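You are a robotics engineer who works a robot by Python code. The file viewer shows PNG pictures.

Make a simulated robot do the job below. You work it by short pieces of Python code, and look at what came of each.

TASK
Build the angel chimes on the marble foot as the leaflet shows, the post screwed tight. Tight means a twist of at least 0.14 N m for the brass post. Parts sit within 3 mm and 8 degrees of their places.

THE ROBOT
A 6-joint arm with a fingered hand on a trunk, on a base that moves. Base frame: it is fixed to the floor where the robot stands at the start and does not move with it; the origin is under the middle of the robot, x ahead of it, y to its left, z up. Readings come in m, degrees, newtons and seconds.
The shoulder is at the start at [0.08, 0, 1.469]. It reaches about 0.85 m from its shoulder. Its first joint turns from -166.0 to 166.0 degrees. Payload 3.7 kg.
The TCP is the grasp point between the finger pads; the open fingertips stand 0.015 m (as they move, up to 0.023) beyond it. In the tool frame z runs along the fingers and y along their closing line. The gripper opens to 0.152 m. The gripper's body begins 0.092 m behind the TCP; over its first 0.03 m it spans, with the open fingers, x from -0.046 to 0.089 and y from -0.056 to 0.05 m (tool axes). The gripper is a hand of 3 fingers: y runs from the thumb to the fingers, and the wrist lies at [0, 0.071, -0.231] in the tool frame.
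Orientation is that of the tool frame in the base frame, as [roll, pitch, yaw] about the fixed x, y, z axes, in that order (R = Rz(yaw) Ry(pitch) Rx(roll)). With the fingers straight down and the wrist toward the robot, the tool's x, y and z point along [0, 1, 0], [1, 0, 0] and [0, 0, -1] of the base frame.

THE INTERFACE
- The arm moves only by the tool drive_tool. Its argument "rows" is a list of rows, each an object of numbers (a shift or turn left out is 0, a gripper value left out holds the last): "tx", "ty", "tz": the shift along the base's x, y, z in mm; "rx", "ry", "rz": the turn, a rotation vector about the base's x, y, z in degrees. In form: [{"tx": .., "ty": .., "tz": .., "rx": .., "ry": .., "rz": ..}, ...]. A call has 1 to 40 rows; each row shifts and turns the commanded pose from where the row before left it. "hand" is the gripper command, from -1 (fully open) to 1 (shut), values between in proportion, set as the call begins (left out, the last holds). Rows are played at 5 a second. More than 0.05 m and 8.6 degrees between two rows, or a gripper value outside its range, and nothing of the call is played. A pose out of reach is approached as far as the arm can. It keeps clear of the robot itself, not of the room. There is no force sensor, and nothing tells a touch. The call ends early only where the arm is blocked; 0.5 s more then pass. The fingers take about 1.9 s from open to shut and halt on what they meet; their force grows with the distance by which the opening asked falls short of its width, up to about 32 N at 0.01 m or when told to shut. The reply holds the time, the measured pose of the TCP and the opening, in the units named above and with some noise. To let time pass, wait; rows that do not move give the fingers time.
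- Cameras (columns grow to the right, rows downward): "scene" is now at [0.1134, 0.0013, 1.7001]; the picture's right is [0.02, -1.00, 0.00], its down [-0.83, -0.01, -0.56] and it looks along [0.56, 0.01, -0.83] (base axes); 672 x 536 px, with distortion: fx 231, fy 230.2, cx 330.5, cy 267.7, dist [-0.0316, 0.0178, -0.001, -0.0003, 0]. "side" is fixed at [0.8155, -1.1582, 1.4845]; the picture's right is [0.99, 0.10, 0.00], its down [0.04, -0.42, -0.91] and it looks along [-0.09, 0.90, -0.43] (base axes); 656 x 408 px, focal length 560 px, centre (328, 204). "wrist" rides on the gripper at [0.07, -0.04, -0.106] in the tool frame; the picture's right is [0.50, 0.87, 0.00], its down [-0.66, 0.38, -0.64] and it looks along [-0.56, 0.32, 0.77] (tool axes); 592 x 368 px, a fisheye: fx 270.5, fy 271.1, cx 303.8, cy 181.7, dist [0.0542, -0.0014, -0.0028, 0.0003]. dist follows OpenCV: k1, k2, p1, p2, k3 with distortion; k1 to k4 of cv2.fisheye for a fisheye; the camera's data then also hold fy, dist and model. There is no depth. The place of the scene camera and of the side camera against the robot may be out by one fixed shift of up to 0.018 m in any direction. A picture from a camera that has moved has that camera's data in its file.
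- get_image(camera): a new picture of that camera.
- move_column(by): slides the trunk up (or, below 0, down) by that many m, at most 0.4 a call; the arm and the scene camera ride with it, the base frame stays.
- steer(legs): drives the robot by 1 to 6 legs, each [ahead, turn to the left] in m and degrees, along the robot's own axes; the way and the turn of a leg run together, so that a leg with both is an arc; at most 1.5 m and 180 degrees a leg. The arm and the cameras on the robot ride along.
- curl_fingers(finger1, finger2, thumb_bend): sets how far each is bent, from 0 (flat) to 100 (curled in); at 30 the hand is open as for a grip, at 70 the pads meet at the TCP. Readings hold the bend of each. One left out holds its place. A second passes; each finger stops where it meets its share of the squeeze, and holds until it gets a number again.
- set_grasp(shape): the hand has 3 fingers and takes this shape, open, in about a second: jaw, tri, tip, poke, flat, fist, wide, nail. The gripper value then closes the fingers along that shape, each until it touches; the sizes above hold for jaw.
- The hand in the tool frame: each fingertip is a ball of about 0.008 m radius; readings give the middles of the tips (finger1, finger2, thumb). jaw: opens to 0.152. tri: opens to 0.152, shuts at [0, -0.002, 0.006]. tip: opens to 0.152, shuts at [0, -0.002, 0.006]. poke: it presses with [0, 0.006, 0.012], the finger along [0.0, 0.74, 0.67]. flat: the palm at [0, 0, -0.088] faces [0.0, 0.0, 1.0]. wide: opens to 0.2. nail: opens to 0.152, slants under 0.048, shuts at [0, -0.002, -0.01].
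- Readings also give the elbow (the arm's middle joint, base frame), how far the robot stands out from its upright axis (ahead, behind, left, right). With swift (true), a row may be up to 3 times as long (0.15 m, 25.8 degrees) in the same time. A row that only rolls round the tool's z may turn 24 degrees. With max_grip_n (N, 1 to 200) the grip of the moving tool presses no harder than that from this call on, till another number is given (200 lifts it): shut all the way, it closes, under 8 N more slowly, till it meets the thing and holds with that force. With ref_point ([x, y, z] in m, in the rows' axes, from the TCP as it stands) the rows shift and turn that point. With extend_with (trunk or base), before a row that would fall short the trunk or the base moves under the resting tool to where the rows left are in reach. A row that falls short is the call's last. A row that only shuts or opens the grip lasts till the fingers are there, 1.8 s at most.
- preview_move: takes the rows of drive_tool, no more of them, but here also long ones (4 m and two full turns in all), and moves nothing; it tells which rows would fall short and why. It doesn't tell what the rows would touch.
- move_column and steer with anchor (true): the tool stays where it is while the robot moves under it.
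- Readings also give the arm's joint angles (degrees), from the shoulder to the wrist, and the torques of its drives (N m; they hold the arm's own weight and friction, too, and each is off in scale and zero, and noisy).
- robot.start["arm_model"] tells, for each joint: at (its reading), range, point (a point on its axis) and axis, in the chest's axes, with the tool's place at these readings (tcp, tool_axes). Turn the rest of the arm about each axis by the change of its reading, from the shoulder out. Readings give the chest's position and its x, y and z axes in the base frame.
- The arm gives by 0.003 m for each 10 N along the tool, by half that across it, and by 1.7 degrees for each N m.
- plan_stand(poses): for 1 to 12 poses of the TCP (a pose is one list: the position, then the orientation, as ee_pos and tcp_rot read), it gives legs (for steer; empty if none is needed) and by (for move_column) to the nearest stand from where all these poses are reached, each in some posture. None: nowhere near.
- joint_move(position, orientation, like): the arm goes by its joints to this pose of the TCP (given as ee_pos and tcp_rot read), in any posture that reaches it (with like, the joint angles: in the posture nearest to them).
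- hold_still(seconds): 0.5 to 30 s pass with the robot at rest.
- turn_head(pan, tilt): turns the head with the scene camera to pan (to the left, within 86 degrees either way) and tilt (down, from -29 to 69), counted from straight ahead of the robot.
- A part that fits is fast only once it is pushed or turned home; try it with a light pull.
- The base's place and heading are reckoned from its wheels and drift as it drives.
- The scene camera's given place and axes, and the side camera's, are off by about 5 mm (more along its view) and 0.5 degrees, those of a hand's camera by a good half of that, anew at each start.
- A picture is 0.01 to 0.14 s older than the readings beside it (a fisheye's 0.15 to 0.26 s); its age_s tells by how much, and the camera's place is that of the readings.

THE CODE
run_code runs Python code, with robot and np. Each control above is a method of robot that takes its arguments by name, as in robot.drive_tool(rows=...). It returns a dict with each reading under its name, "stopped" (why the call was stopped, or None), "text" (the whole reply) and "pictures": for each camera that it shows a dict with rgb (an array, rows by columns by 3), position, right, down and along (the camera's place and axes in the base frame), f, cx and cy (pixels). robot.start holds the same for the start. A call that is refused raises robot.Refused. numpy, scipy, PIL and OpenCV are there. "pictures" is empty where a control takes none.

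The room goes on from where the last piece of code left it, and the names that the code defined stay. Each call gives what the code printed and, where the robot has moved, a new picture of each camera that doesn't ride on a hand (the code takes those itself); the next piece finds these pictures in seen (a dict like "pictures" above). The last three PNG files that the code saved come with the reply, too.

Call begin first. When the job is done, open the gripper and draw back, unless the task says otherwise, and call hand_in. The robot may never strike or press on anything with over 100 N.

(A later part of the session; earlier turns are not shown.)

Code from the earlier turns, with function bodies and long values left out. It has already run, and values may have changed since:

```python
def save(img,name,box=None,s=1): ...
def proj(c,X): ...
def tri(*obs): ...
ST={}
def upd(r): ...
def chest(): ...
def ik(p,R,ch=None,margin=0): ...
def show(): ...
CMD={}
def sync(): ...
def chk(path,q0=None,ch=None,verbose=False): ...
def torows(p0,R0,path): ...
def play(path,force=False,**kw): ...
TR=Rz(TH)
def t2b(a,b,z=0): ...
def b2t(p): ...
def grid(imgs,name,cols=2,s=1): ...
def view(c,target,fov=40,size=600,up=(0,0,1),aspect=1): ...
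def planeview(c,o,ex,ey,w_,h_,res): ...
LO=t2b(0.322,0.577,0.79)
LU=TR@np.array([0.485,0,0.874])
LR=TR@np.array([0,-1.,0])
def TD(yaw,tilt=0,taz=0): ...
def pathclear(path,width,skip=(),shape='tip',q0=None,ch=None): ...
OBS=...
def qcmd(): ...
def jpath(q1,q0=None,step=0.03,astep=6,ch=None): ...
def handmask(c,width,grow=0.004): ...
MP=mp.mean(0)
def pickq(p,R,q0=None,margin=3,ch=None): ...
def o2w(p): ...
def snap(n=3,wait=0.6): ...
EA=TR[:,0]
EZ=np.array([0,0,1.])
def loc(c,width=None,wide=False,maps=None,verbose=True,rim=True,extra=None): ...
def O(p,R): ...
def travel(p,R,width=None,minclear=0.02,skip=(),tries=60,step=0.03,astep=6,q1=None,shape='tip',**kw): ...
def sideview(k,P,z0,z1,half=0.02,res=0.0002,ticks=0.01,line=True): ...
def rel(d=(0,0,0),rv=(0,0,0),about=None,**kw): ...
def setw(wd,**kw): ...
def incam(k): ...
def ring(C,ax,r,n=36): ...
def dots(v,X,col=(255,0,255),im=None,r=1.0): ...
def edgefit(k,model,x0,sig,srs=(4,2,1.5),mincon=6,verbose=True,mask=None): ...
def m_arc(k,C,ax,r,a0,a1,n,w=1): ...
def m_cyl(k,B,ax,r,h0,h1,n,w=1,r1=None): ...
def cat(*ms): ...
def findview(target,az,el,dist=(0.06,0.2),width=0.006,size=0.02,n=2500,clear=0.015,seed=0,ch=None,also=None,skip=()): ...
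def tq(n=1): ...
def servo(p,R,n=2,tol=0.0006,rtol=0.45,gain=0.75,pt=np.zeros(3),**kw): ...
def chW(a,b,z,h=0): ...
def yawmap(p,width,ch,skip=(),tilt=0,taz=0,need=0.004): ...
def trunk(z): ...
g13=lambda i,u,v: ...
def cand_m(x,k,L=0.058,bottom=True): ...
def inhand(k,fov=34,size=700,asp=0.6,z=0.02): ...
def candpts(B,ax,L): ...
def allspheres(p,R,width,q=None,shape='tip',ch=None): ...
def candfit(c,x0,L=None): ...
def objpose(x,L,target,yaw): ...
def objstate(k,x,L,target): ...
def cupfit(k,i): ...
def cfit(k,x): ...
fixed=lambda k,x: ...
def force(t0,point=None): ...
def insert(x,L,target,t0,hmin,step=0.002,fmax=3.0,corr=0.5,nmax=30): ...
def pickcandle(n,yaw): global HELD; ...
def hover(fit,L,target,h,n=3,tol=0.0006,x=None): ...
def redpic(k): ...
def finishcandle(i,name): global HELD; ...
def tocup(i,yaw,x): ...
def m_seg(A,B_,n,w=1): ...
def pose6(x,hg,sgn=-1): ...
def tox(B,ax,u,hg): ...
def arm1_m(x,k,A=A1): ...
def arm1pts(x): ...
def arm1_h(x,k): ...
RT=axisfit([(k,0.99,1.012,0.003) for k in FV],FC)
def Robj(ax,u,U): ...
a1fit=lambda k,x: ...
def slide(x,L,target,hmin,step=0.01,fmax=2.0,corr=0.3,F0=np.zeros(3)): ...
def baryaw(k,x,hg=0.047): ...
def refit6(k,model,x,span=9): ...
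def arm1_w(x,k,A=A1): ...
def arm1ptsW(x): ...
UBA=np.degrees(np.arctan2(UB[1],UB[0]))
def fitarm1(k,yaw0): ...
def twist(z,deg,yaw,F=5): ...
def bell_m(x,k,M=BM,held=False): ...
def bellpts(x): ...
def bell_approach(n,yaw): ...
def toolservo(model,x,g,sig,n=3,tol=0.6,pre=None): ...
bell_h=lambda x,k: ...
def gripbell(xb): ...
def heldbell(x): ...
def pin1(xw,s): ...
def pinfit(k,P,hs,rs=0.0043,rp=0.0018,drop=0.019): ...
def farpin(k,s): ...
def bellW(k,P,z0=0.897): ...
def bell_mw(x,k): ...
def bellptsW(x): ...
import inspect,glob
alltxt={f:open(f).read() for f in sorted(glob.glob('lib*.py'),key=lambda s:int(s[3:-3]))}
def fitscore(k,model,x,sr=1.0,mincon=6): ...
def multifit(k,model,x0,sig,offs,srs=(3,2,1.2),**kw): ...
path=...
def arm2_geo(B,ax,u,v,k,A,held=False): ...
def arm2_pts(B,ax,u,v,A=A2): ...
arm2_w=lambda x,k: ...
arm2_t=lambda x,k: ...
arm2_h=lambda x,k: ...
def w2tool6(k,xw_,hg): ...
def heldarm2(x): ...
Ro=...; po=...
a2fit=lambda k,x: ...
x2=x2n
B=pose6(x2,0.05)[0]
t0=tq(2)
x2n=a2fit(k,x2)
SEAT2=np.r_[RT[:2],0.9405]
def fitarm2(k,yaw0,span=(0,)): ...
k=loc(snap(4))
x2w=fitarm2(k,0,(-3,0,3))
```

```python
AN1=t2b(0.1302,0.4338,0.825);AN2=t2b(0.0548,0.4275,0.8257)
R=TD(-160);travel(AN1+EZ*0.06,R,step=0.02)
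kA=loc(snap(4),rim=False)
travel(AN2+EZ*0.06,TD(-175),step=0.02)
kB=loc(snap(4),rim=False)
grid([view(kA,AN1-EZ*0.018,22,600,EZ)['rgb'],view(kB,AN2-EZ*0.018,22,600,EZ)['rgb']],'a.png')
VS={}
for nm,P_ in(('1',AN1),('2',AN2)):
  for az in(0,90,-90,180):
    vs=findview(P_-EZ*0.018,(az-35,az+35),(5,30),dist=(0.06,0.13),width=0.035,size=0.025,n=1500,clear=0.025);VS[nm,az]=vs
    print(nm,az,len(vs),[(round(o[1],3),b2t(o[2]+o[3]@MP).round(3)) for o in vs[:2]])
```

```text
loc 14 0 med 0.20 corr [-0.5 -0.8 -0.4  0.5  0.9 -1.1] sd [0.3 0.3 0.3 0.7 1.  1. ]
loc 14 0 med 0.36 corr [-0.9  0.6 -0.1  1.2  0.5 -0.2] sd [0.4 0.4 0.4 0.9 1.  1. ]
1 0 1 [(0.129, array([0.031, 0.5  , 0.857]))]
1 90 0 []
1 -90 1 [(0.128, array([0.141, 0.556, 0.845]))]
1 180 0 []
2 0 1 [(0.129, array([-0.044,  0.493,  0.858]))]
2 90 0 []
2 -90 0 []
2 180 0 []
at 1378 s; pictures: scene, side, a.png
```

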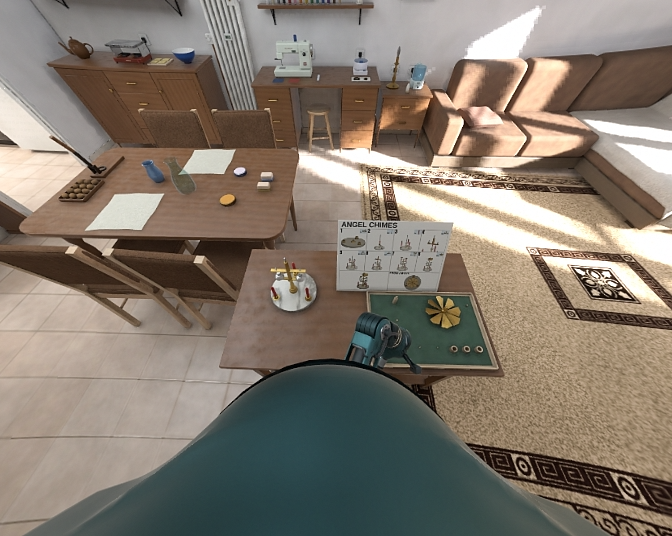

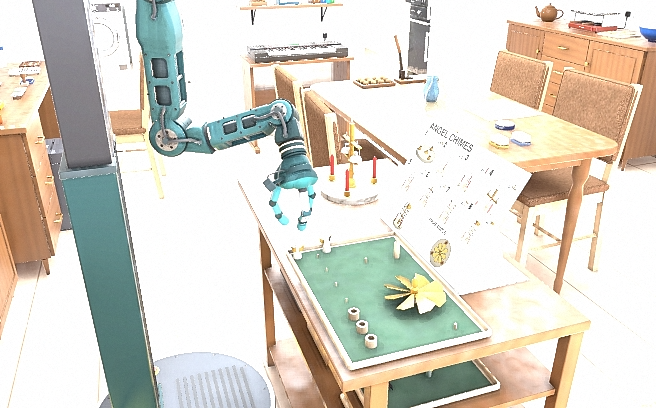

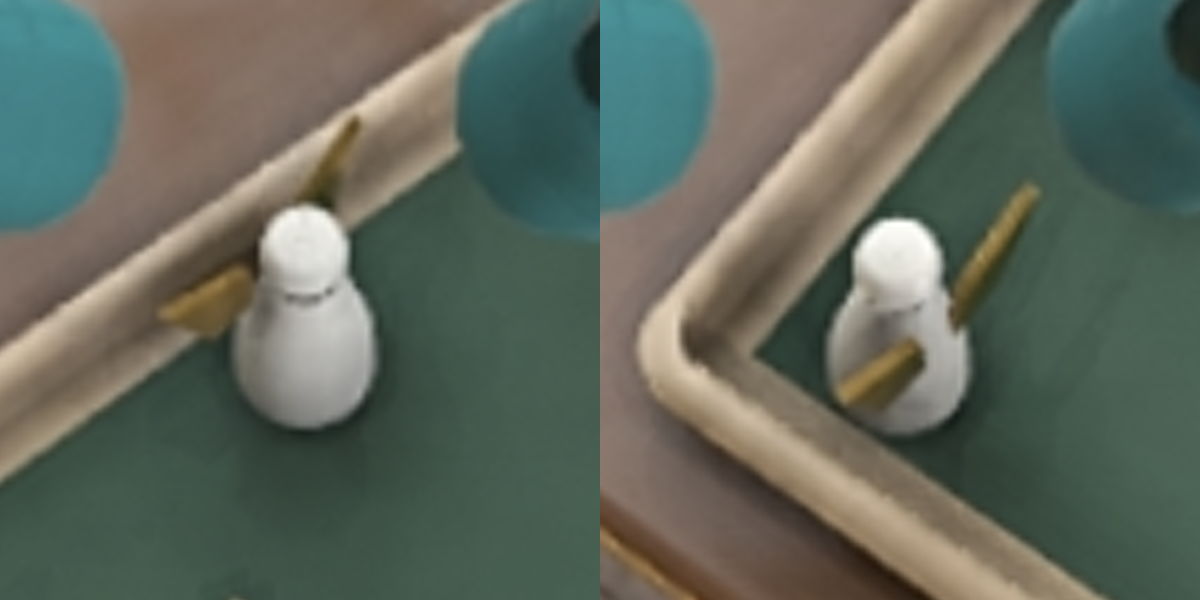

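```python
rel(EZ*0.05,step=0.015)
KS=[]
for key in(('1',-90),('2',0)):
    o=VS[key][0];travel(o[2],o[3],step=0.02,minclear=0.035);KS.append(loc(snap(5),rim=False))
    if key[0]=='1': rel(EZ*0.06,step=0.02)
ims=[]
for k in KS:
    for P_ in(AN1,AN2): ims.append(sideview(k,P_,0.78,0.835,half=0.027,res=0.0001,ticks=0.005))
grid(ims,'a.png');show()
```

```text
loc 40 0 med 0.25 corr [-0.1  1.3 -0.6 -0.2 -2.  -1.2] sd [0.1 0.1 0.1 0.3 0.5 0.5]
loc 18 0 med 0.31 corr [-1.7  1.8 -0.3  0.6  1.4  1.8] sd [0.3 0.5 0.4 0.6 0.7 0.9]
t 1399.9 pos [0.6363, 0.0826, 0.8777] rot [126.3, 37.5, 152.1] w 0.0345 q [-134.1, -63.3, 0.0, 112.9, -9.2, -88.2, 96.1] base [0.2881, 0.0132, 25.3] chz 1.412 stopped None
at 1400 s; pictures: scene, side, a.png
```

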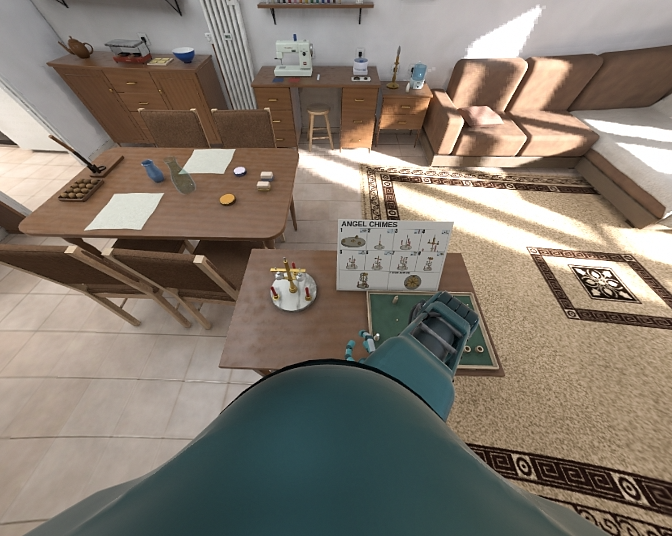

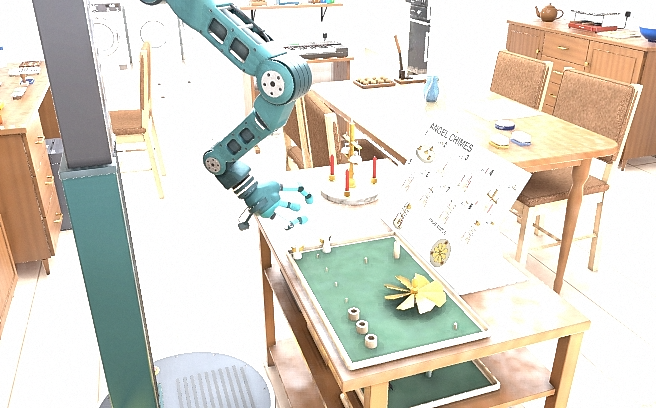

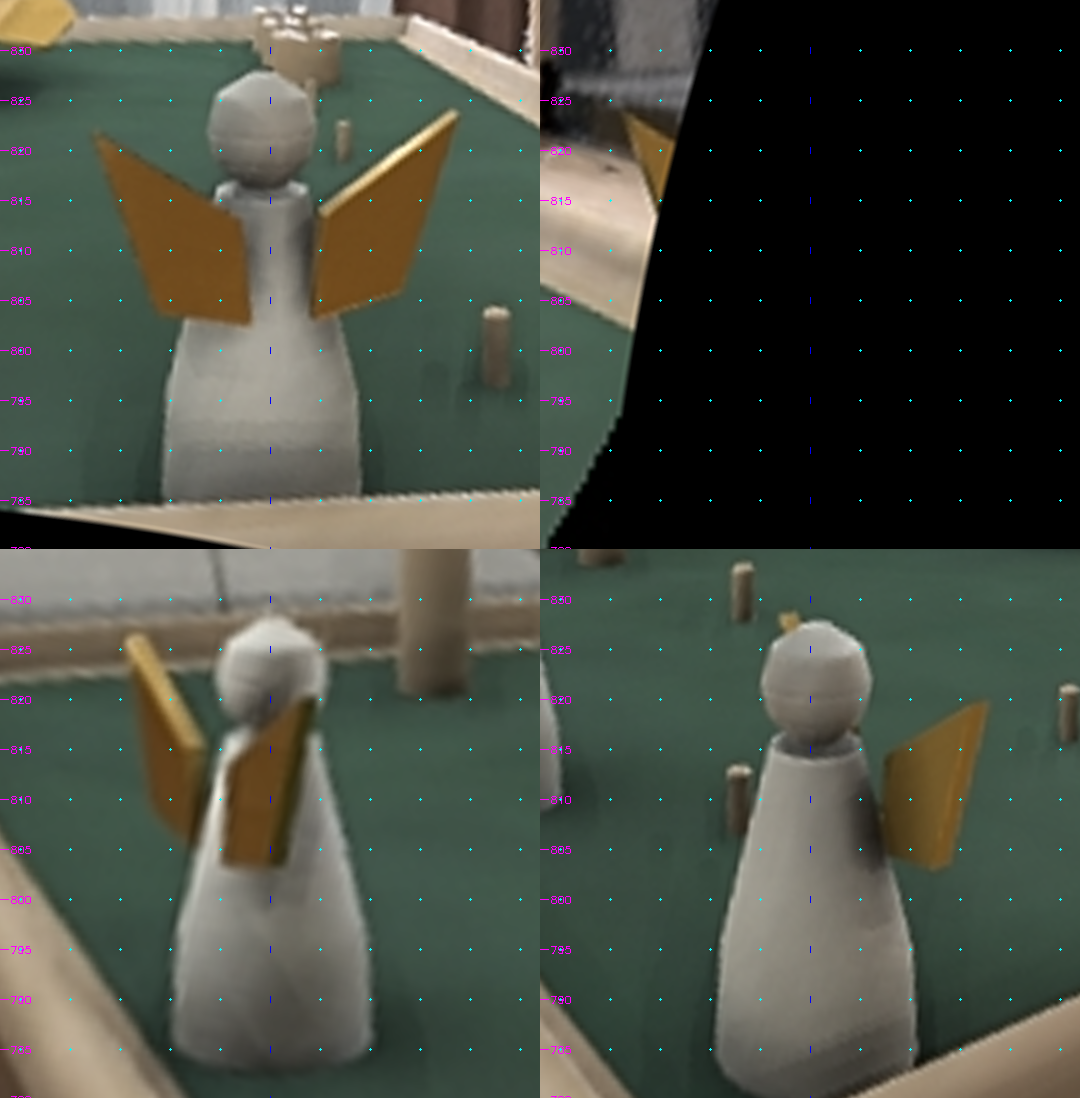

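```python
def svray(k,P_,u,v,z1=0.835,half=0.027,res=0.0001):
    d=np.array(P_[:2])-k['position'][:2];d=np.r_[d/np.linalg.norm(d),0];ex=np.cross(d,EZ)
    X=np.r_[P_[:2],z1]-ex*half+ex*u*res-EZ*v*res;return (k,proj(k,X))
vA=view(kA,AN1-EZ*0.018,22,600,EZ);vB=view(kB,AN2-EZ*0.018,22,600,EZ)
for nm,obs in dict(
 a1_tipFar=[svray(KS[0],AN1,94,132),svray(KS[1],AN1,134,634-550),(vA,(358,118))],
 a1_tipNear=[svray(KS[0],AN1,456,111),svray(KS[1],AN1,310,698-550),(vA,(160,314))],
 a1_head=[svray(KS[0],AN1,262,130),svray(KS[1],AN1,272,675-550),(vA,(304,250))],
 a1_rootFar=[svray(KS[0],AN1,240,215),svray(KS[1],AN1,198,748-550)],
 a1_rootNear=[svray(KS[0],AN1,323,212),svray(KS[1],AN1,230,765-550),(vA,(245,268))],
 a1_lowFar=[svray(KS[0],AN1,160,314),svray(KS[1],AN1,155,812-550)],
 a1_lowNear=[svray(KS[0],AN1,403,290),svray(KS[1],AN1,284,865-550),(vA,(212,338))],
 a2_tipFar=[svray(KS[1],AN2,790-540,615-550),(vB,(1033-600,185))],
 a2_tipNear=[svray(KS[1],AN2,987-540,703-550),(vB,(840-600,400))],
 a2_head=[svray(KS[1],AN2,816-540,680-550),(vB,(898-600,263))]).items():
    X,r=tri(*obs);print(nm,(b2t(X)*1000).round(1),(r*1000).round(1))
```

```text
a1_tipFar [147.1 443.1 824. ] [0.2 0.4 0.3]
a1_tipNear [111.6 436.6 824.1] [0.3 0.2 0.3]
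a1_head [130.8 433.4 822.1] [0.3 0.2 0.2]
a1_rootFar [133.6 440.3 815.1] [0.1 0.1]
a1_rootNear [125.5 439.2 814.9] [0.1 0.3 0.3]
a1_lowFar [141.2 442.6 806.8] [0. 0.]
a1_lowNear [117.7 436.8 807. ] [0.5 0.3 0.3]
a2_tipFar [ 71.3 419.1 823.9] [0. 0.]
a2_tipNear [ 34.9 421.8 823.9] [0.2 0.2]
a2_head [ 53.8 427.2 822.1] [0.2 0.2]
at 1400 s; pictures: none, as the robot has not moved
```

```python
rel(EZ*0.08,step=0.02);show()
po,Ro=O(t2b(0.12,0.55,1.03),TD(-150));sols=ik(po,Ro,None,3);print([q.round(0) for q in sols])
qn=[q for q in sols if q[3]>20 and q[5]<0 and abs(q[0])<60][0]
path=jpath(qn,qcmd(),0.03,6);print(len(path),chk(path),pathclear(path,0.035))
print(np.array([b2t(o2w(p)) for p,_ in path[::3]]).round(2))
```

```text
Traceback (most recent call last):
  File "code152", line 1, in <module>
    rel(EZ*0.08,step=0.02);show()
    ~~~^^^^^^^^^^^^^^^^^^^
RuntimeError: path: jump 187 at 1/4
at 1400 s; pictures: none, as the robot has not moved
```

```python
print([j['range'] for j in robot.start['arm_model']['joints']] if 'joints' in robot.start['arm_model'] else robot.start['arm_model'])
for dz in(0,0.01,0.02,0.04,0.08):
    print(dz,[q.round(0) for q in ik(CMD['p']+EZ*dz,CMD['R'])])
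print(qcmd(),ST['joint angles'],ST['elbow'] if 'elbow' in ST else ST.keys())
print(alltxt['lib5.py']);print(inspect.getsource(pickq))
```

```text
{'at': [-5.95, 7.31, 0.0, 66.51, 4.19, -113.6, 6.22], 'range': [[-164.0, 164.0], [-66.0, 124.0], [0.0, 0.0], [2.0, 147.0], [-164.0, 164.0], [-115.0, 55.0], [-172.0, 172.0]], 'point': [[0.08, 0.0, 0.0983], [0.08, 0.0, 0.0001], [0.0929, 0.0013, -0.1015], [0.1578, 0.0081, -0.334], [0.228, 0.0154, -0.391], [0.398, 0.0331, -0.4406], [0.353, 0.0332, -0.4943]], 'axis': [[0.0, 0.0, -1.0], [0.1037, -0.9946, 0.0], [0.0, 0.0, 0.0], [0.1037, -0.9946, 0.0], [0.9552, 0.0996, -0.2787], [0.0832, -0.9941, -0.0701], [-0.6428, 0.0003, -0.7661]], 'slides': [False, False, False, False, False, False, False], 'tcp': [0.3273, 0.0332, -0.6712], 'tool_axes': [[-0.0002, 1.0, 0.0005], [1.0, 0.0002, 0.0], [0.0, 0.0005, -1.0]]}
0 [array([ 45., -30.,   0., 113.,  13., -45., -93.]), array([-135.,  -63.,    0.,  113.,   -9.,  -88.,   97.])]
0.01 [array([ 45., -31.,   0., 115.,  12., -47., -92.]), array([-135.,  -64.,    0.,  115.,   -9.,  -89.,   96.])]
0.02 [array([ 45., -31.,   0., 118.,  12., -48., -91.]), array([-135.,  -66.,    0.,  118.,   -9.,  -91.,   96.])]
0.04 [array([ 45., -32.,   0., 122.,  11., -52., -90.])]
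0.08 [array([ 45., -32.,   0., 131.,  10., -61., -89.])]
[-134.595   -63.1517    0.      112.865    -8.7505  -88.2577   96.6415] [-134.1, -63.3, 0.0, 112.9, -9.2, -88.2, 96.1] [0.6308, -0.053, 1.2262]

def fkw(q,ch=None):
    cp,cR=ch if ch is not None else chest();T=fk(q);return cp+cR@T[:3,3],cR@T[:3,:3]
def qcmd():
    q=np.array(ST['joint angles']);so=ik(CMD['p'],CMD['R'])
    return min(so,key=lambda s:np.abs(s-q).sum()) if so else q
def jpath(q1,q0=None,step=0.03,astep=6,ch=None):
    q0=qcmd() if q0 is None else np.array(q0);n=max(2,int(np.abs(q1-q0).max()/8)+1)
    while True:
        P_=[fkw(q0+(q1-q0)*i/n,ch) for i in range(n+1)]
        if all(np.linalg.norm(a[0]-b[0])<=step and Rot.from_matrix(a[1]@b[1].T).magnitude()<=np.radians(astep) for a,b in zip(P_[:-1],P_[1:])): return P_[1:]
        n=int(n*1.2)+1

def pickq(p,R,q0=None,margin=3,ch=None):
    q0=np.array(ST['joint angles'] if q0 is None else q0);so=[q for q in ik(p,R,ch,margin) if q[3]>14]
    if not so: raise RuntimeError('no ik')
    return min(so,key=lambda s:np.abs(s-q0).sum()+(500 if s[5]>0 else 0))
at 1400 s; pictures: none, as the robot has not moved
```

```python
q0=qcmd()
best=[]
for (a,b,z,yw) in[(0.12,0.55,1.03,-150),(0.12,0.5,1.05,-130),(0.1,0.45,1.05,-110),(0.15,0.45,1.05,-100),(0.15,0.35,1.05,-90),(0.1,0.35,1.05,-40),(0.15,0.4,1.05,-30)]:
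    po,Ro=O(t2b(a,b,z),TD(yw));sols=[q for q in ik(po,Ro,None,3) if q[3]>20 and q[5]<0 and abs(q[0])<70]
    if not sols: print((a,b,z,yw),'none');continue
    path=jpath(sols[0],q0,0.03,6);P_=np.array([b2t(o2w(p)) for p,_ in path])
    print((a,b,z,yw),sols[0].round(0),len(path),chk(path)[:2],pathclear(path,0.035),P_.min(0).round(2),P_.max(0).round(2))
po,Ro=O(t2b(0.141,0.53,0.93),CMD['R']);print(VS['1',-90][0][4].round(0))
```

```text
(0.12, 0.55, 1.03, -150) none
(0.12, 0.5, 1.05, -130) [  10.    7.    0.  141.  -20. -111. -163.] 49 (True, 'margin 4 maxstep 8') (0.0275, 'ang2', 0) [-0.1   0.5   0.82] [0.12 0.78 1.05]
(0.1, 0.45, 1.05, -110) none
(0.15, 0.45, 1.05, -100) none
(0.15, 0.35, 1.05, -90) [  43.   20.    0.  119.   27. -106.  153.] 50 (True, 'margin 5 maxstep 4') (0.0177, 'ang2', 2) [-0.11  0.35  0.82] [0.16 0.65 1.05]
(0.1, 0.35, 1.05, -40) none
(0.15, 0.4, 1.05, -30) none
[ -7.   3.   0.  80. -45. -94.  32.]
at 1400 s; pictures: none, as the robot has not moved
```

```python
r=upd(robot.move_column(by=0.14));sync();show()
q0=qcmd();q1=np.array([10.,12,0,120,-20,-95,-150])
path=jpath(q1,q0,0.03,6);P_=np.array([b2t(o2w(p)) for p,_ in path])
ok=chk(path);cl=pathclear(path,0.035);print(len(path),ok[:2],cl,P_.min(0).round(2),P_.max(0).round(2))
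rows=torows(CMD['p'],CMD['R'],path)
print(robot.preview_move(rows=rows[:40])['text'][:600])
```

```text
t 1401.2 pos [0.6351, 0.0836, 0.9426] rot [126.3, 37.4, 152.2] w 0.0345 q [-134.1, -63.2, 0.0, 112.7, -9.2, -88.1, 96.1] base [0.2881, 0.0132, 25.3] chz 1.4803 stopped None
56 (True, 'margin 4 maxstep 5') (0.0793, 'ang2', 2) [-0.1   0.49  0.87] [0.21 0.8  1.07]
every row is in reach
fingertips at the last pose, as now bent (base frame): [[0.49, 0.323, 0.957], [0.519, 0.353, 0.97], [0.533, 0.317, 0.947]]
at 1401 s; pictures: scene, side
```

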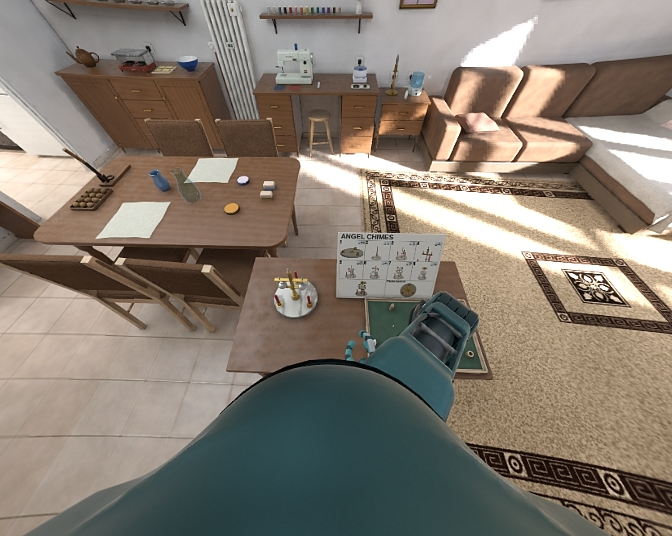

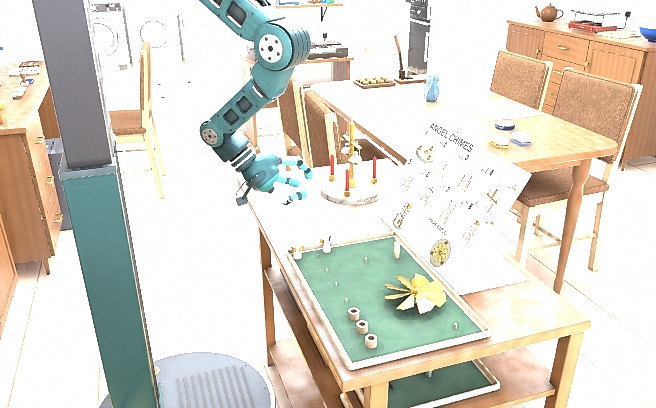

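```python
play(path);show()
trunk(1.42);show()
def normalq(q): return q[3]>20 and q[5]<-15 and abs(q[0])<80 and q[1]>-15
tgs={'p7':LO+LR*0.262+LU*0.14,'front':LO+LR*0.105+LU*0.05}
LV={}
for nm,tg in tgs.items():
    vs=[o for o in findview(tg,(-20,20),(15,45),dist=(0.07,0.15),width=0.035,size=0.035,n=3000,clear=0.025) if normalq(o[4])];LV[nm]=vs
    print(nm,b2t(tg),len(vs),[(round(o[1],3),o[4].round(0)) for o in vs[:3]])
```

```text
t 1413.5 pos [0.7476, 0.1248, 1.0758] rot [-179.1, 4.5, -111.3] w 0.0345 q [10.1, 12.2, 0.0, 120.3, -20.1, -95.4, -150.4] base [0.2881, 0.0132, 25.3] chz 1.4801 stopped None
t 1414.8 pos [0.7476, 0.1249, 1.0757] rot [-179.0, 4.6, -111.2] w 0.0345 q [10.0, 18.9, 0.0, 126.1, -21.0, -107.0, -154.8] base [0.2881, 0.0132, 25.3] chz 1.4218 stopped None
p7 [0.3899 0.315  0.9124] 88 [(0.124, array([  19.,   28.,    0.,   64.,  -21.,  -50., -149.])), (0.123, array([  30.,   36.,    0.,   57.,   11.,  -60., -141.])), (0.125, array([  34.,   42.,    0.,   46.,   21.,  -62., -144.]))]
front [0.3462 0.472  0.8337] 74 [(0.123, array([  14.,   17.,    0.,   72.,    1.,  -55., -122.])), (0.125, array([  19.,   19.,    0.,   69.,   13.,  -58., -127.])), (0.125, array([  18.,   23.,    0.,   66.,   10.,  -64., -114.]))]
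at 1415 s; pictures: scene, side
```

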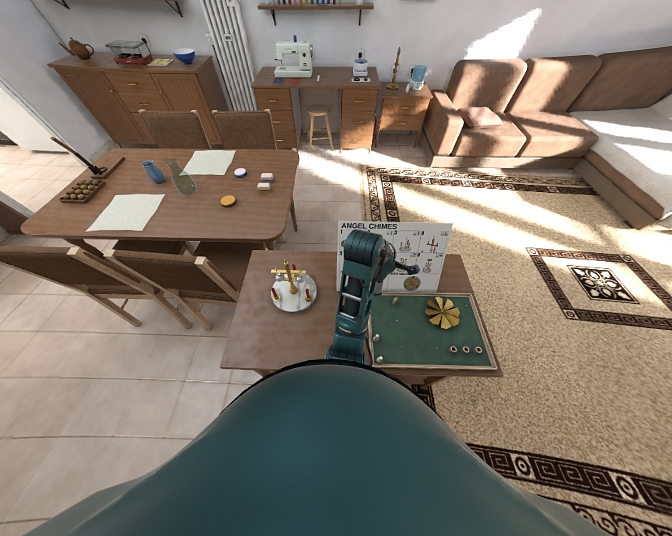

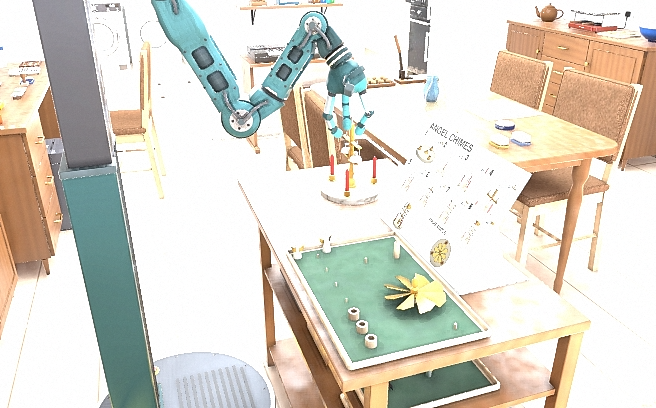

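```python
KL={};ims=[]
for nm in('p7','front'):
    o=LV[nm][0];travel(o[2],o[3],step=0.025,minclear=0.025,q1=min(ik(*O(o[2],o[3]),None,3),key=lambda q:np.abs(q-o[4]).sum()))
    KL[nm]=loc(snap(6),rim=False)
    ims.append(planeview(KL[nm],tgs[nm]-LR*0.05+LU*0.05,LR,-LU,0.10,0.10,0.00014))
    if nm=='p7': rel(-EA*0.04+EZ*0.02,step=0.02)
grid(ims,'a.png')
```

```text
loc 10 0 med 0.36 corr [ 0.1  0.5 -0.2  0.8  0.5 -1.7] sd [0.2 0.1 0.1 0.8 1.1 0.7]
loc 9 0 med 0.32 corr [-0.4  2.1 -0.2  1.   1.  -0.2] sd [0.1 0.1 0.2 0.9 0.9 1.1]
at 1422 s; pictures: scene, side, a.png
```

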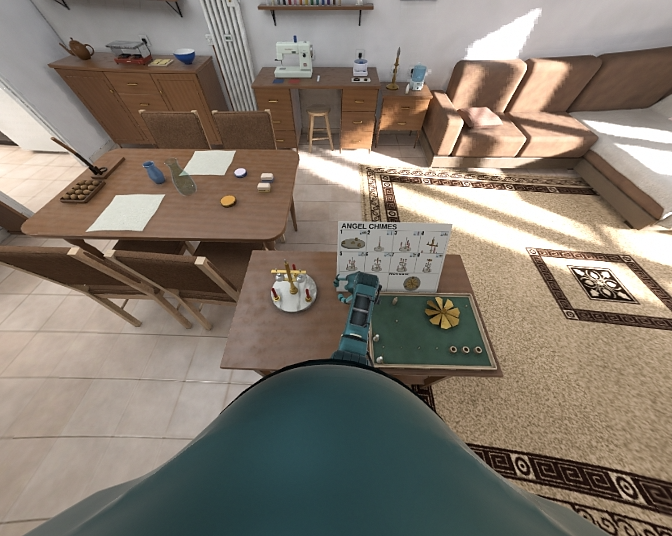

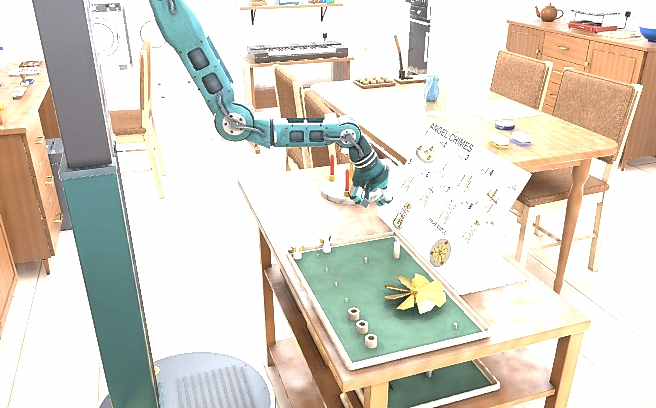

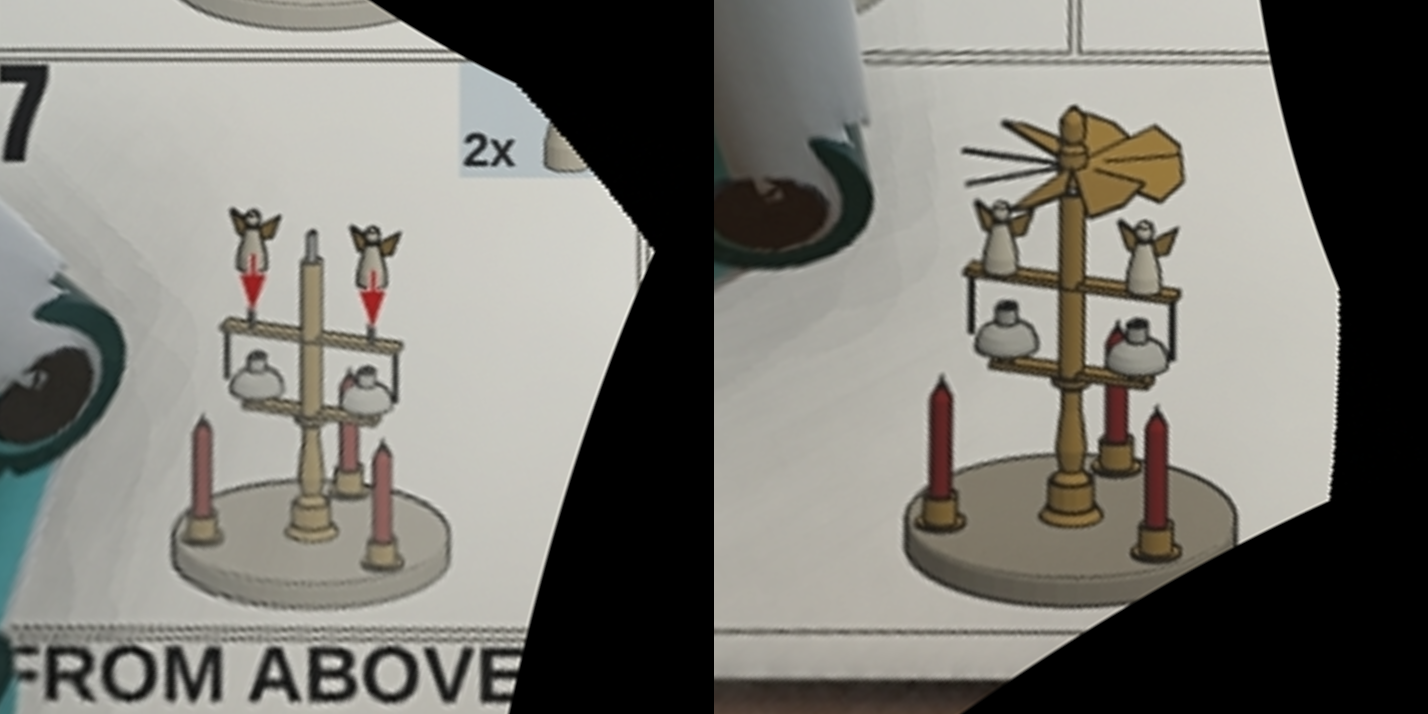

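```python
rel(-EA*0.05+EZ*0.05,step=0.02)
travel(t2b(0.2,0.48,0.98),TD(-160),step=0.025)
H1=t2b(0.1308,0.4334,0.8221);H2=t2b(0.0538,0.4272,0.8221)
def chz(z): return (chest()[0]+EZ*(z-chest()[0][2]),chest()[1])
def lst(P_,yaw,z,dzs=(0,0.05)):
    s=''
    for dz in dzs:
        so=[q for q in ik(*O(P_+EZ*(0.006+dz),TD(yaw)),chz(z),2) if q[3]>14 and abs(q[0])<90]
        s+=' | '+' '.join(str(q.round(0).astype(int)[[0,1,3,4,5,6]]) for q in so)
    return s
for z in(1.30,1.36,1.42,1.47):
    for nm,yaw in(('th',10.4),('f1',130.4),('f2',-109.6)): print('a1',z,nm,lst(H1,yaw,z))
    print('a2',z,'th',lst(H2,-184.2,z))
for z in(1.36,1.42,1.47):
    for s in(1,-1):
        for nm,yaw in(('th',-90),('f1',30),('f2',150)): print('pin',s,z,nm,lst(t2b(0.3236,0.7617+s*0.044,0.9785),yaw,z,(0,0.04)))
```

```text
a1 1.3 th  |  | 
a1 1.3 f1  |  | 
a1 1.3 f2  |  | 
a2 1.3 th  | [  22   -5  125  -39 -103 -122] | [  22    0  133  -41 -112 -130]
a1 1.36 th  |  | 
a1 1.36 f1  |  | 
a1 1.36 f2  |  | 
a2 1.36 th  | [  22   -8  114  -38  -92 -114] | [  22   -5  123  -39 -101 -121]
a1 1.42 th  |  | 
a1 1.42 f1  | [  17   14   76  -35 -110  -64] | 
a1 1.42 f2  | [ 29  -4  98   7 -54 168] | 
a2 1.42 th  | [  22   -8  102  -38  -82 -106] | [  22   -8  112  -38  -91 -112]
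a1 1.47 th  | [  36   19   56   28 -105   44] | 
a1 1.47 f1  | [  17   16   61  -33 -100  -56] | [  17   14   76  -35 -110  -64]
a1 1.47 f2  | [ 29  -3  85   9 -43 166] | [ 29  -4  98   7 -54 168]
a2 1.47 th  | [ 22  -7  89 -40 -73 -99] | [  22   -8  102  -38  -82 -106]
pin 1 1.36 th  | [ -27   38   83  -17  -84 -157] | [ -27   41   87  -17  -91 -159]
pin 1 1.36 f1  | [ -16   53   52   42 -110   89] | 
pin 1 1.36 f2  |  | 
pin -1 1.36 th  | [ -16   33   93  -11  -87 -166] | [ -16   36   96  -11  -94 -168]
pin -1 1.36 f1  |  | 
pin -1 1.36 f2  |  | 
pin 1 1.42 th  | [ -27   34   76  -17  -74 -154] | [ -27   36   81  -17  -81 -156]
pin 1 1.42 f1  | [ -16   53   39   39 -100   81] | [ -16   52   49   41 -107   87]
pin 1 1.42 f2  |  | 
pin -1 1.42 th  | [ -16   29   86  -11  -76 -164] | [ -16   31   91  -11  -84 -166]
pin -1 1.42 f1  | [  -7   47   51   39 -111   77] | 
pin -1 1.42 f2  |  | 
pin 1 1.47 th  | [ -27   33   67  -19  -65 -151] | [ -27   34   74  -18  -72 -153]
pin 1 1.47 f1  |  | [-16  53  36  39 -98  79]
pin 1 1.47 f2  |  | 
pin -1 1.47 th  | [ -16   27   79  -12  -67 -162] | [ -16   28   85  -11  -75 -164]
pin -1 1.47 f1  | [  -7   49   37   37 -101   69] | [  -7   47   49   39 -109   76]
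pin -1 1.47 f2  |  | [ -19   60   22  -27 -112  -44]
at 1425 s; pictures: scene, side
```

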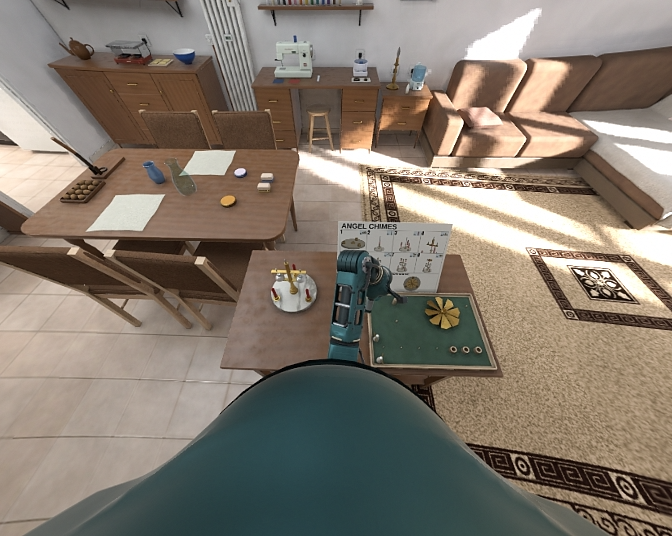

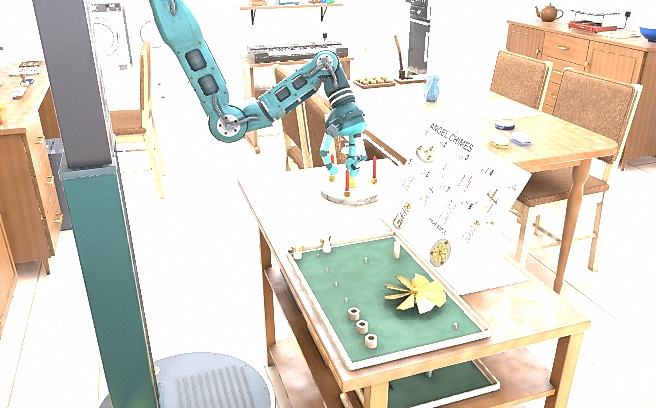

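```python
AG=dict(hh=35.1,rh=5.6,rb=10.0,hc=7.0,hn=29.0,rn=4.7,wb=6.5,wt=0.65,l0=4.1,z0=28.0,l1=18.2,z1=37.1,l2=12.2,z2=19.9,l3=3.5,z3=18.0)
HG=0.0351
def m_sph(k,C,r,a0,a1,n,up,w=1):
    d=k['position']-C;D=np.linalg.norm(d);d=d/D;e1=up-d*(up@d);e1/=np.linalg.norm(e1);e2=np.cross(d,e1);c=r/D;s=np.sqrt(1-c*c);th=np.radians(np.linspace(a0,a1,n))[:,None]
    return C+d*r*c+r*s*(np.cos(th)*e1+np.sin(th)*e2),-np.sin(th)*e1+np.cos(th)*e2,np.full(n,float(w))
def ang_geo(B,ax,u,v,k,A=AG,held=False,wings=True):
    p={a:b*1e-3 for a,b in A.items()};c=k['position']
    ms=[m_sph(k,B+ax*p['hh'],p['rh'],-110,110,14,ax),m_arc(k,B+ax*0.0002,ax,p['rb'],-85,85,16),m_cyl(k,B,ax,p['rb'],0.001,0.007,3,0.7)]
    if wings:
      for s in(-1,1):
        W=lambda l,z,o:B+s*v*l+ax*z+u*(p['wb']+o*p['wt'])
        for (la,za,lb,zb),nn in(((p['l0'],p['z0'],p['l1'],p['z1']),6),((p['l1'],p['z1'],p['l2'],p['z2']),6),((p['l2'],p['z2'],p['l3'],p['z3']),3)):
            a_=np.array([la,za]);b_=np.array([lb,zb]);a1=a_+(b_-a_)*(0.35 if nn==6 and la<0.006 else 0.12);b1=a_+(b_-a_)*(0.88 if nn==6 else 0.5)
            t=(b_-a_)/np.linalg.norm(b_-a_);nout=s*v*(-t[1])+ax*t[0];dv=c-W(*(a_+b_)/2,0)
            e=np.sign(dv@u);o=-e if dv@nout>0 else e
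            ms.append(m_seg(W(*a1,o),W(*b1,o),nn,0.7))
    return cat(*ms)
def ang_pts(B,ax,u,v,k=None,A=AG):
    p={a:b*1e-3 for a,b in A.items()};X=[ring(B,ax,p['rb'],24),[B+ax*p['hh']]]
    for s in(-1,1):
        C=[B+s*v*p['l%d'%i]+ax*p['z%d'%i]+u*p['wb'] for i in range(4)]
        X+=[np.linspace(C[i],C[(i+1)%4],5) for i in range(4)]
    if k is not None: X.append(m_sph(k,B+ax*p['hh'],p['rh'],0,340,18,ax)[0])
    return np.concatenate(X)
ang_w=lambda x,k:ang_geo(*pose6(x,HG,1),k)
ang_t=lambda x,k:ang_geo(*pose6(x,HG),k)
TA=UBA-90
ims=[]
for k,H,az in((kA,H1,100.4),(KS[0],H1,100.4),(KS[1],H1,100.4),(kB,H2,-94.2),(KS[1],H2,-94.2)):
    x=edgefit(k,ang_w,np.r_[H*1000,0,0,TA+az],[1,1,.5,.3,.3,3],srs=(2.5,1.5,1));print('   ',(b2t(x[:3]*1e-3)*1000).round(1),round(x[5]-TA,1))
    D=np.linalg.norm(k['position']-H);ims.append(dots(view(k,H-EZ*0.014,np.degrees(0.06/D),450,EZ),ang_geo(*pose6(x,HG,1),k)[0]))
grid(ims,'a.png',3)
```

```text
edgefit 60 / 66 med px 0.20 [701.39  35.21 822.04  -0.12   0.28 125.29] sd [0.1  0.22 0.44 0.19 0.22 0.43]
    [130.4 433.3 822. ] 100.9
edgefit 59 / 66 med px 0.21 [701.98  35.34 822.08  -0.04  -0.07 126.99] sd [0.11 0.28 0.1  0.15 0.25 0.8 ]
    [131.  433.2 822.1] 102.6
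edgefit 64 / 66 med px 0.24 [700.54  35.27 822.31   0.24  -0.13 125.16] sd [0.5  0.08 0.16 0.28 0.18 0.42]
    [129.6 433.7 822.3] 100.8
edgefit 55 / 66 med px 0.18 [634.23  -2.74 821.89  -0.04   0.19 -67.63] sd [0.13 0.18 0.44 0.2  0.21 0.63]
    [ 53.5 427.  821.9] -92.0
edgefit 52 / 66 med px 0.32 [633.43  -1.97 822.31   0.34  -0.06 -69.34] sd [0.27 0.08 0.12 0.25 0.15 0.42]
    [ 53.1 428.  822.3] -93.7
at 1425 s; pictures: a.png
```

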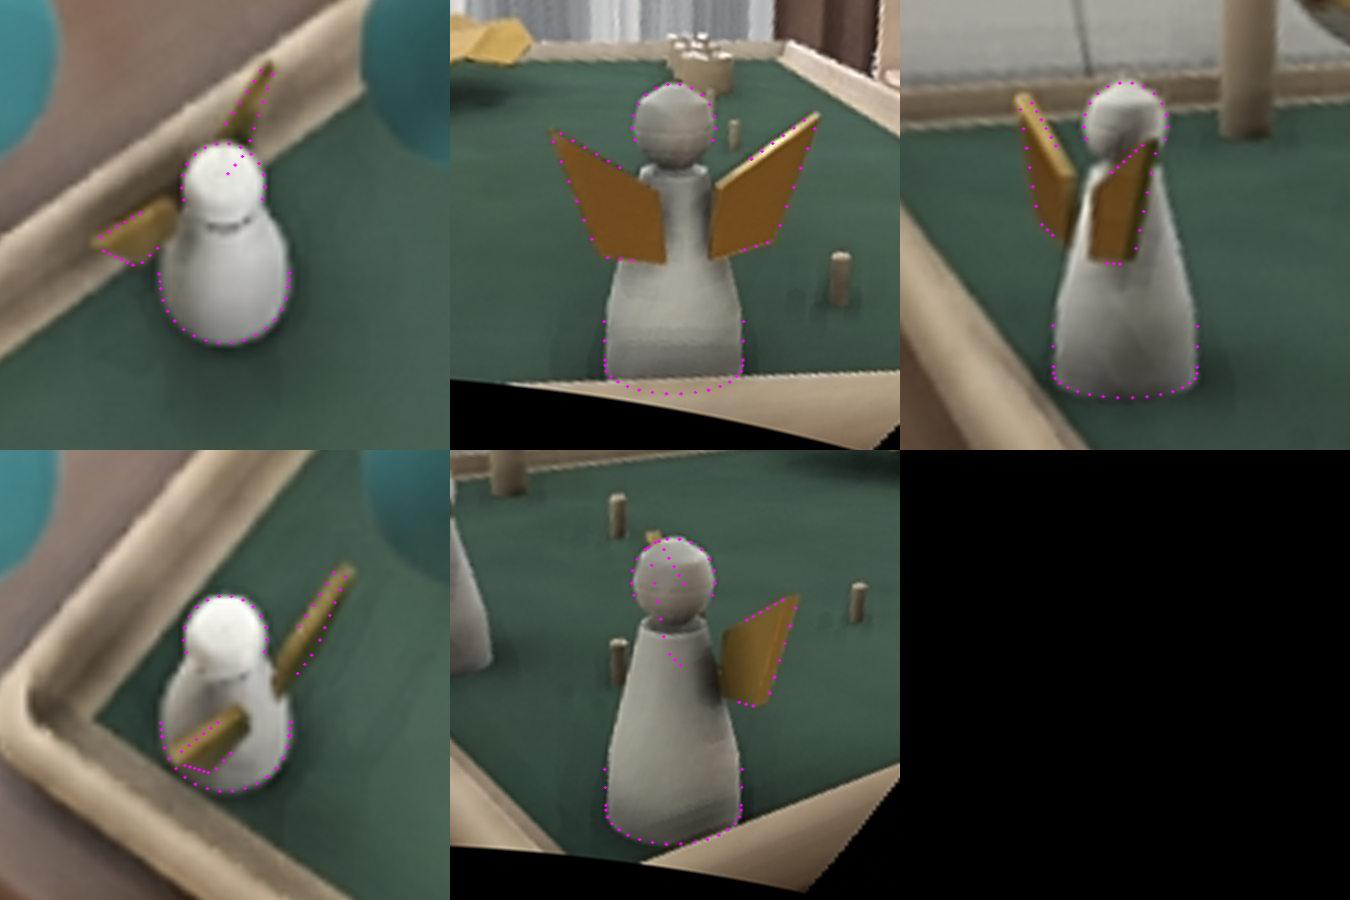

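```python
AG['wt']=0.8
def ang_approach(H,yaw,az):
    g=np.array([0,0.001,0.006]);R=TD(yaw);setw(0.028)
    pw=H+EZ*0.05-R@g;q1=[q for q in ik(*O(pw,R),None,2) if q[3]>14 and abs(q[0])<90][0]
    travel(pw,R,step=0.02,q1=q1);k=servo(pw,R,n=1,tol=0.001,pt=g,rim=False)
    rel(-EZ*0.022,step=0.008);k=loc(snap(),rim=False,verbose=False)
    x0=tox(k['Rt'].T@(H-EZ*HG-k['pt']),k['Rt'].T@EZ,k['Rt'].T@TR@np.array([np.cos(np.radians(az)),np.sin(np.radians(az)),0]),HG)
    x=multifit(incam(k),ang_t,x0,[2,2,0.8,.2,.2,3],[(a,b,0) for a in(-2,0,2) for b in(-2,0,2)],srs=(2.5,1.5,1));print('pred',x0.round(1))
    save(dots(inhand(k,30,700,1,0.035),ang_pts(*pose6(x,HG),incam(k))),'a.png');return k,x
k,xg=ang_approach(H2,-183.5,-93.5);show()
```

```text
err mm [-2.   0.4  0.2] deg [-0.25 -0.02 -0.06] n 7
  err mm [ 0.5 -0.8 -0.6] deg [-0.25 -0.06 -0.07] n 7
   8.82 [ -2.    0.3  35.6  -0.    0.6 -89.7]
   8.82 [ -1.8   0.2  35.4   0.    0.5 -90.4]
   8.72 [ -1.8   0.1  35.3   0.    0.4 -91.5]
pred [ -1.6  -0.7  35.4   0.1   0.3 -90.1]
t 1431.2 pos [0.6343, -0.0005, 0.8567] rot [179.7, -0.1, -158.4] w 0.0277 q [21.9, -8.1, 0.0, 107.7, -37.4, -86.1, -110.3] base [0.288, 0.0133, 25.3] chz 1.4218 stopped None
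at 1431 s; pictures: scene, side, a.png
```

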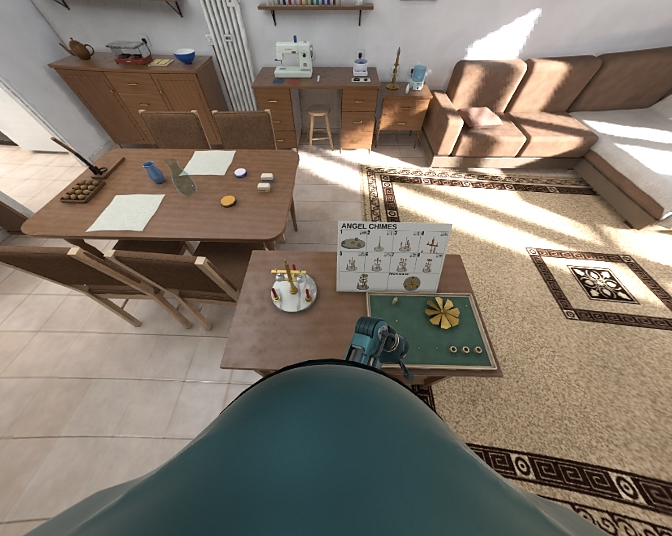

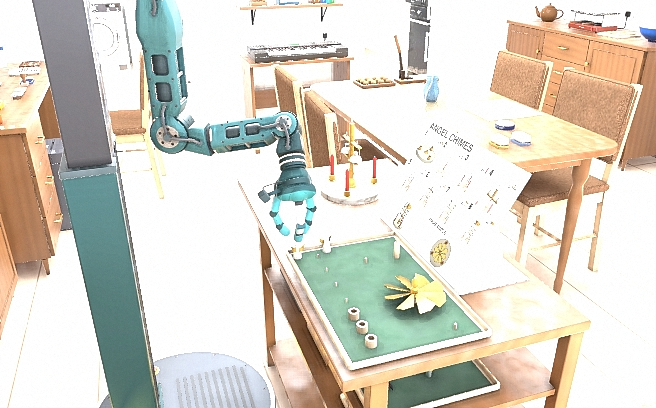

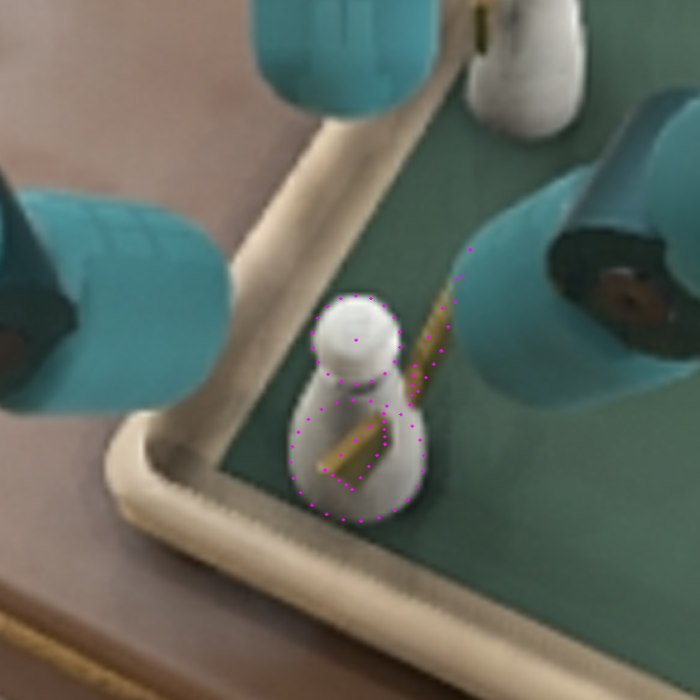

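```python
AG['wb']=6.2
LASTK=[k];sg=[1,1,0.6,.1,.1,1.0]
k,xg=toolservo(ang_t,xg,[0.2,1.0,20],sg,n=1)
k,xg=toolservo(ang_t,xg,[0.2,1.0,12],sg,n=1)
ima=dots(inhand(k,30,650,1,0.02),ang_pts(*pose6(xg,HG),incam(k)))
k,xg=toolservo(ang_t,xg,[0.2,1.0,6],sg,n=3)
grid([ima,dots(inhand(k,30,650,1,0.015),ang_pts(*pose6(xg,HG),incam(k)))],'a.png');show()
```

```text
in tool [  0.8   1.3  19.7  -0.    0.6 -89.2] predicted [ 1.   2.8 19.6] z world 821.8
loc: too few features
  in tool [  0.5   1.3  12.8  -0.1   0.6 -89.4] predicted [ 0.4  1.8 13.1] z world 822.1
loc: too few features
  in tool [  1.3   1.2   5.7  -0.1   0.6 -89.3] predicted [0.9 1.5 5.8] z world 822.2
loc: too few features
  in tool [ -0.5   0.3   7.4  -0.1   0.7 -89.5] predicted [ 0.8 -0.5  7.9] z world 822.7
  in tool [  0.8   1.2   4.7  -0.2   0.7 -89.3] predicted [-0.5  0.7  4.4] z world 822.3
t 1437.6 pos [0.6371, 0.0015, 0.8278] rot [179.7, -0.1, -158.4] w 0.0277 q [22.0, -7.6, 0.0, 100.7, -37.9, -80.9, -106.3] base [0.288, 0.0133, 25.3] chz 1.4218 stopped None
at 1438 s; pictures: scene, side, a.png
```

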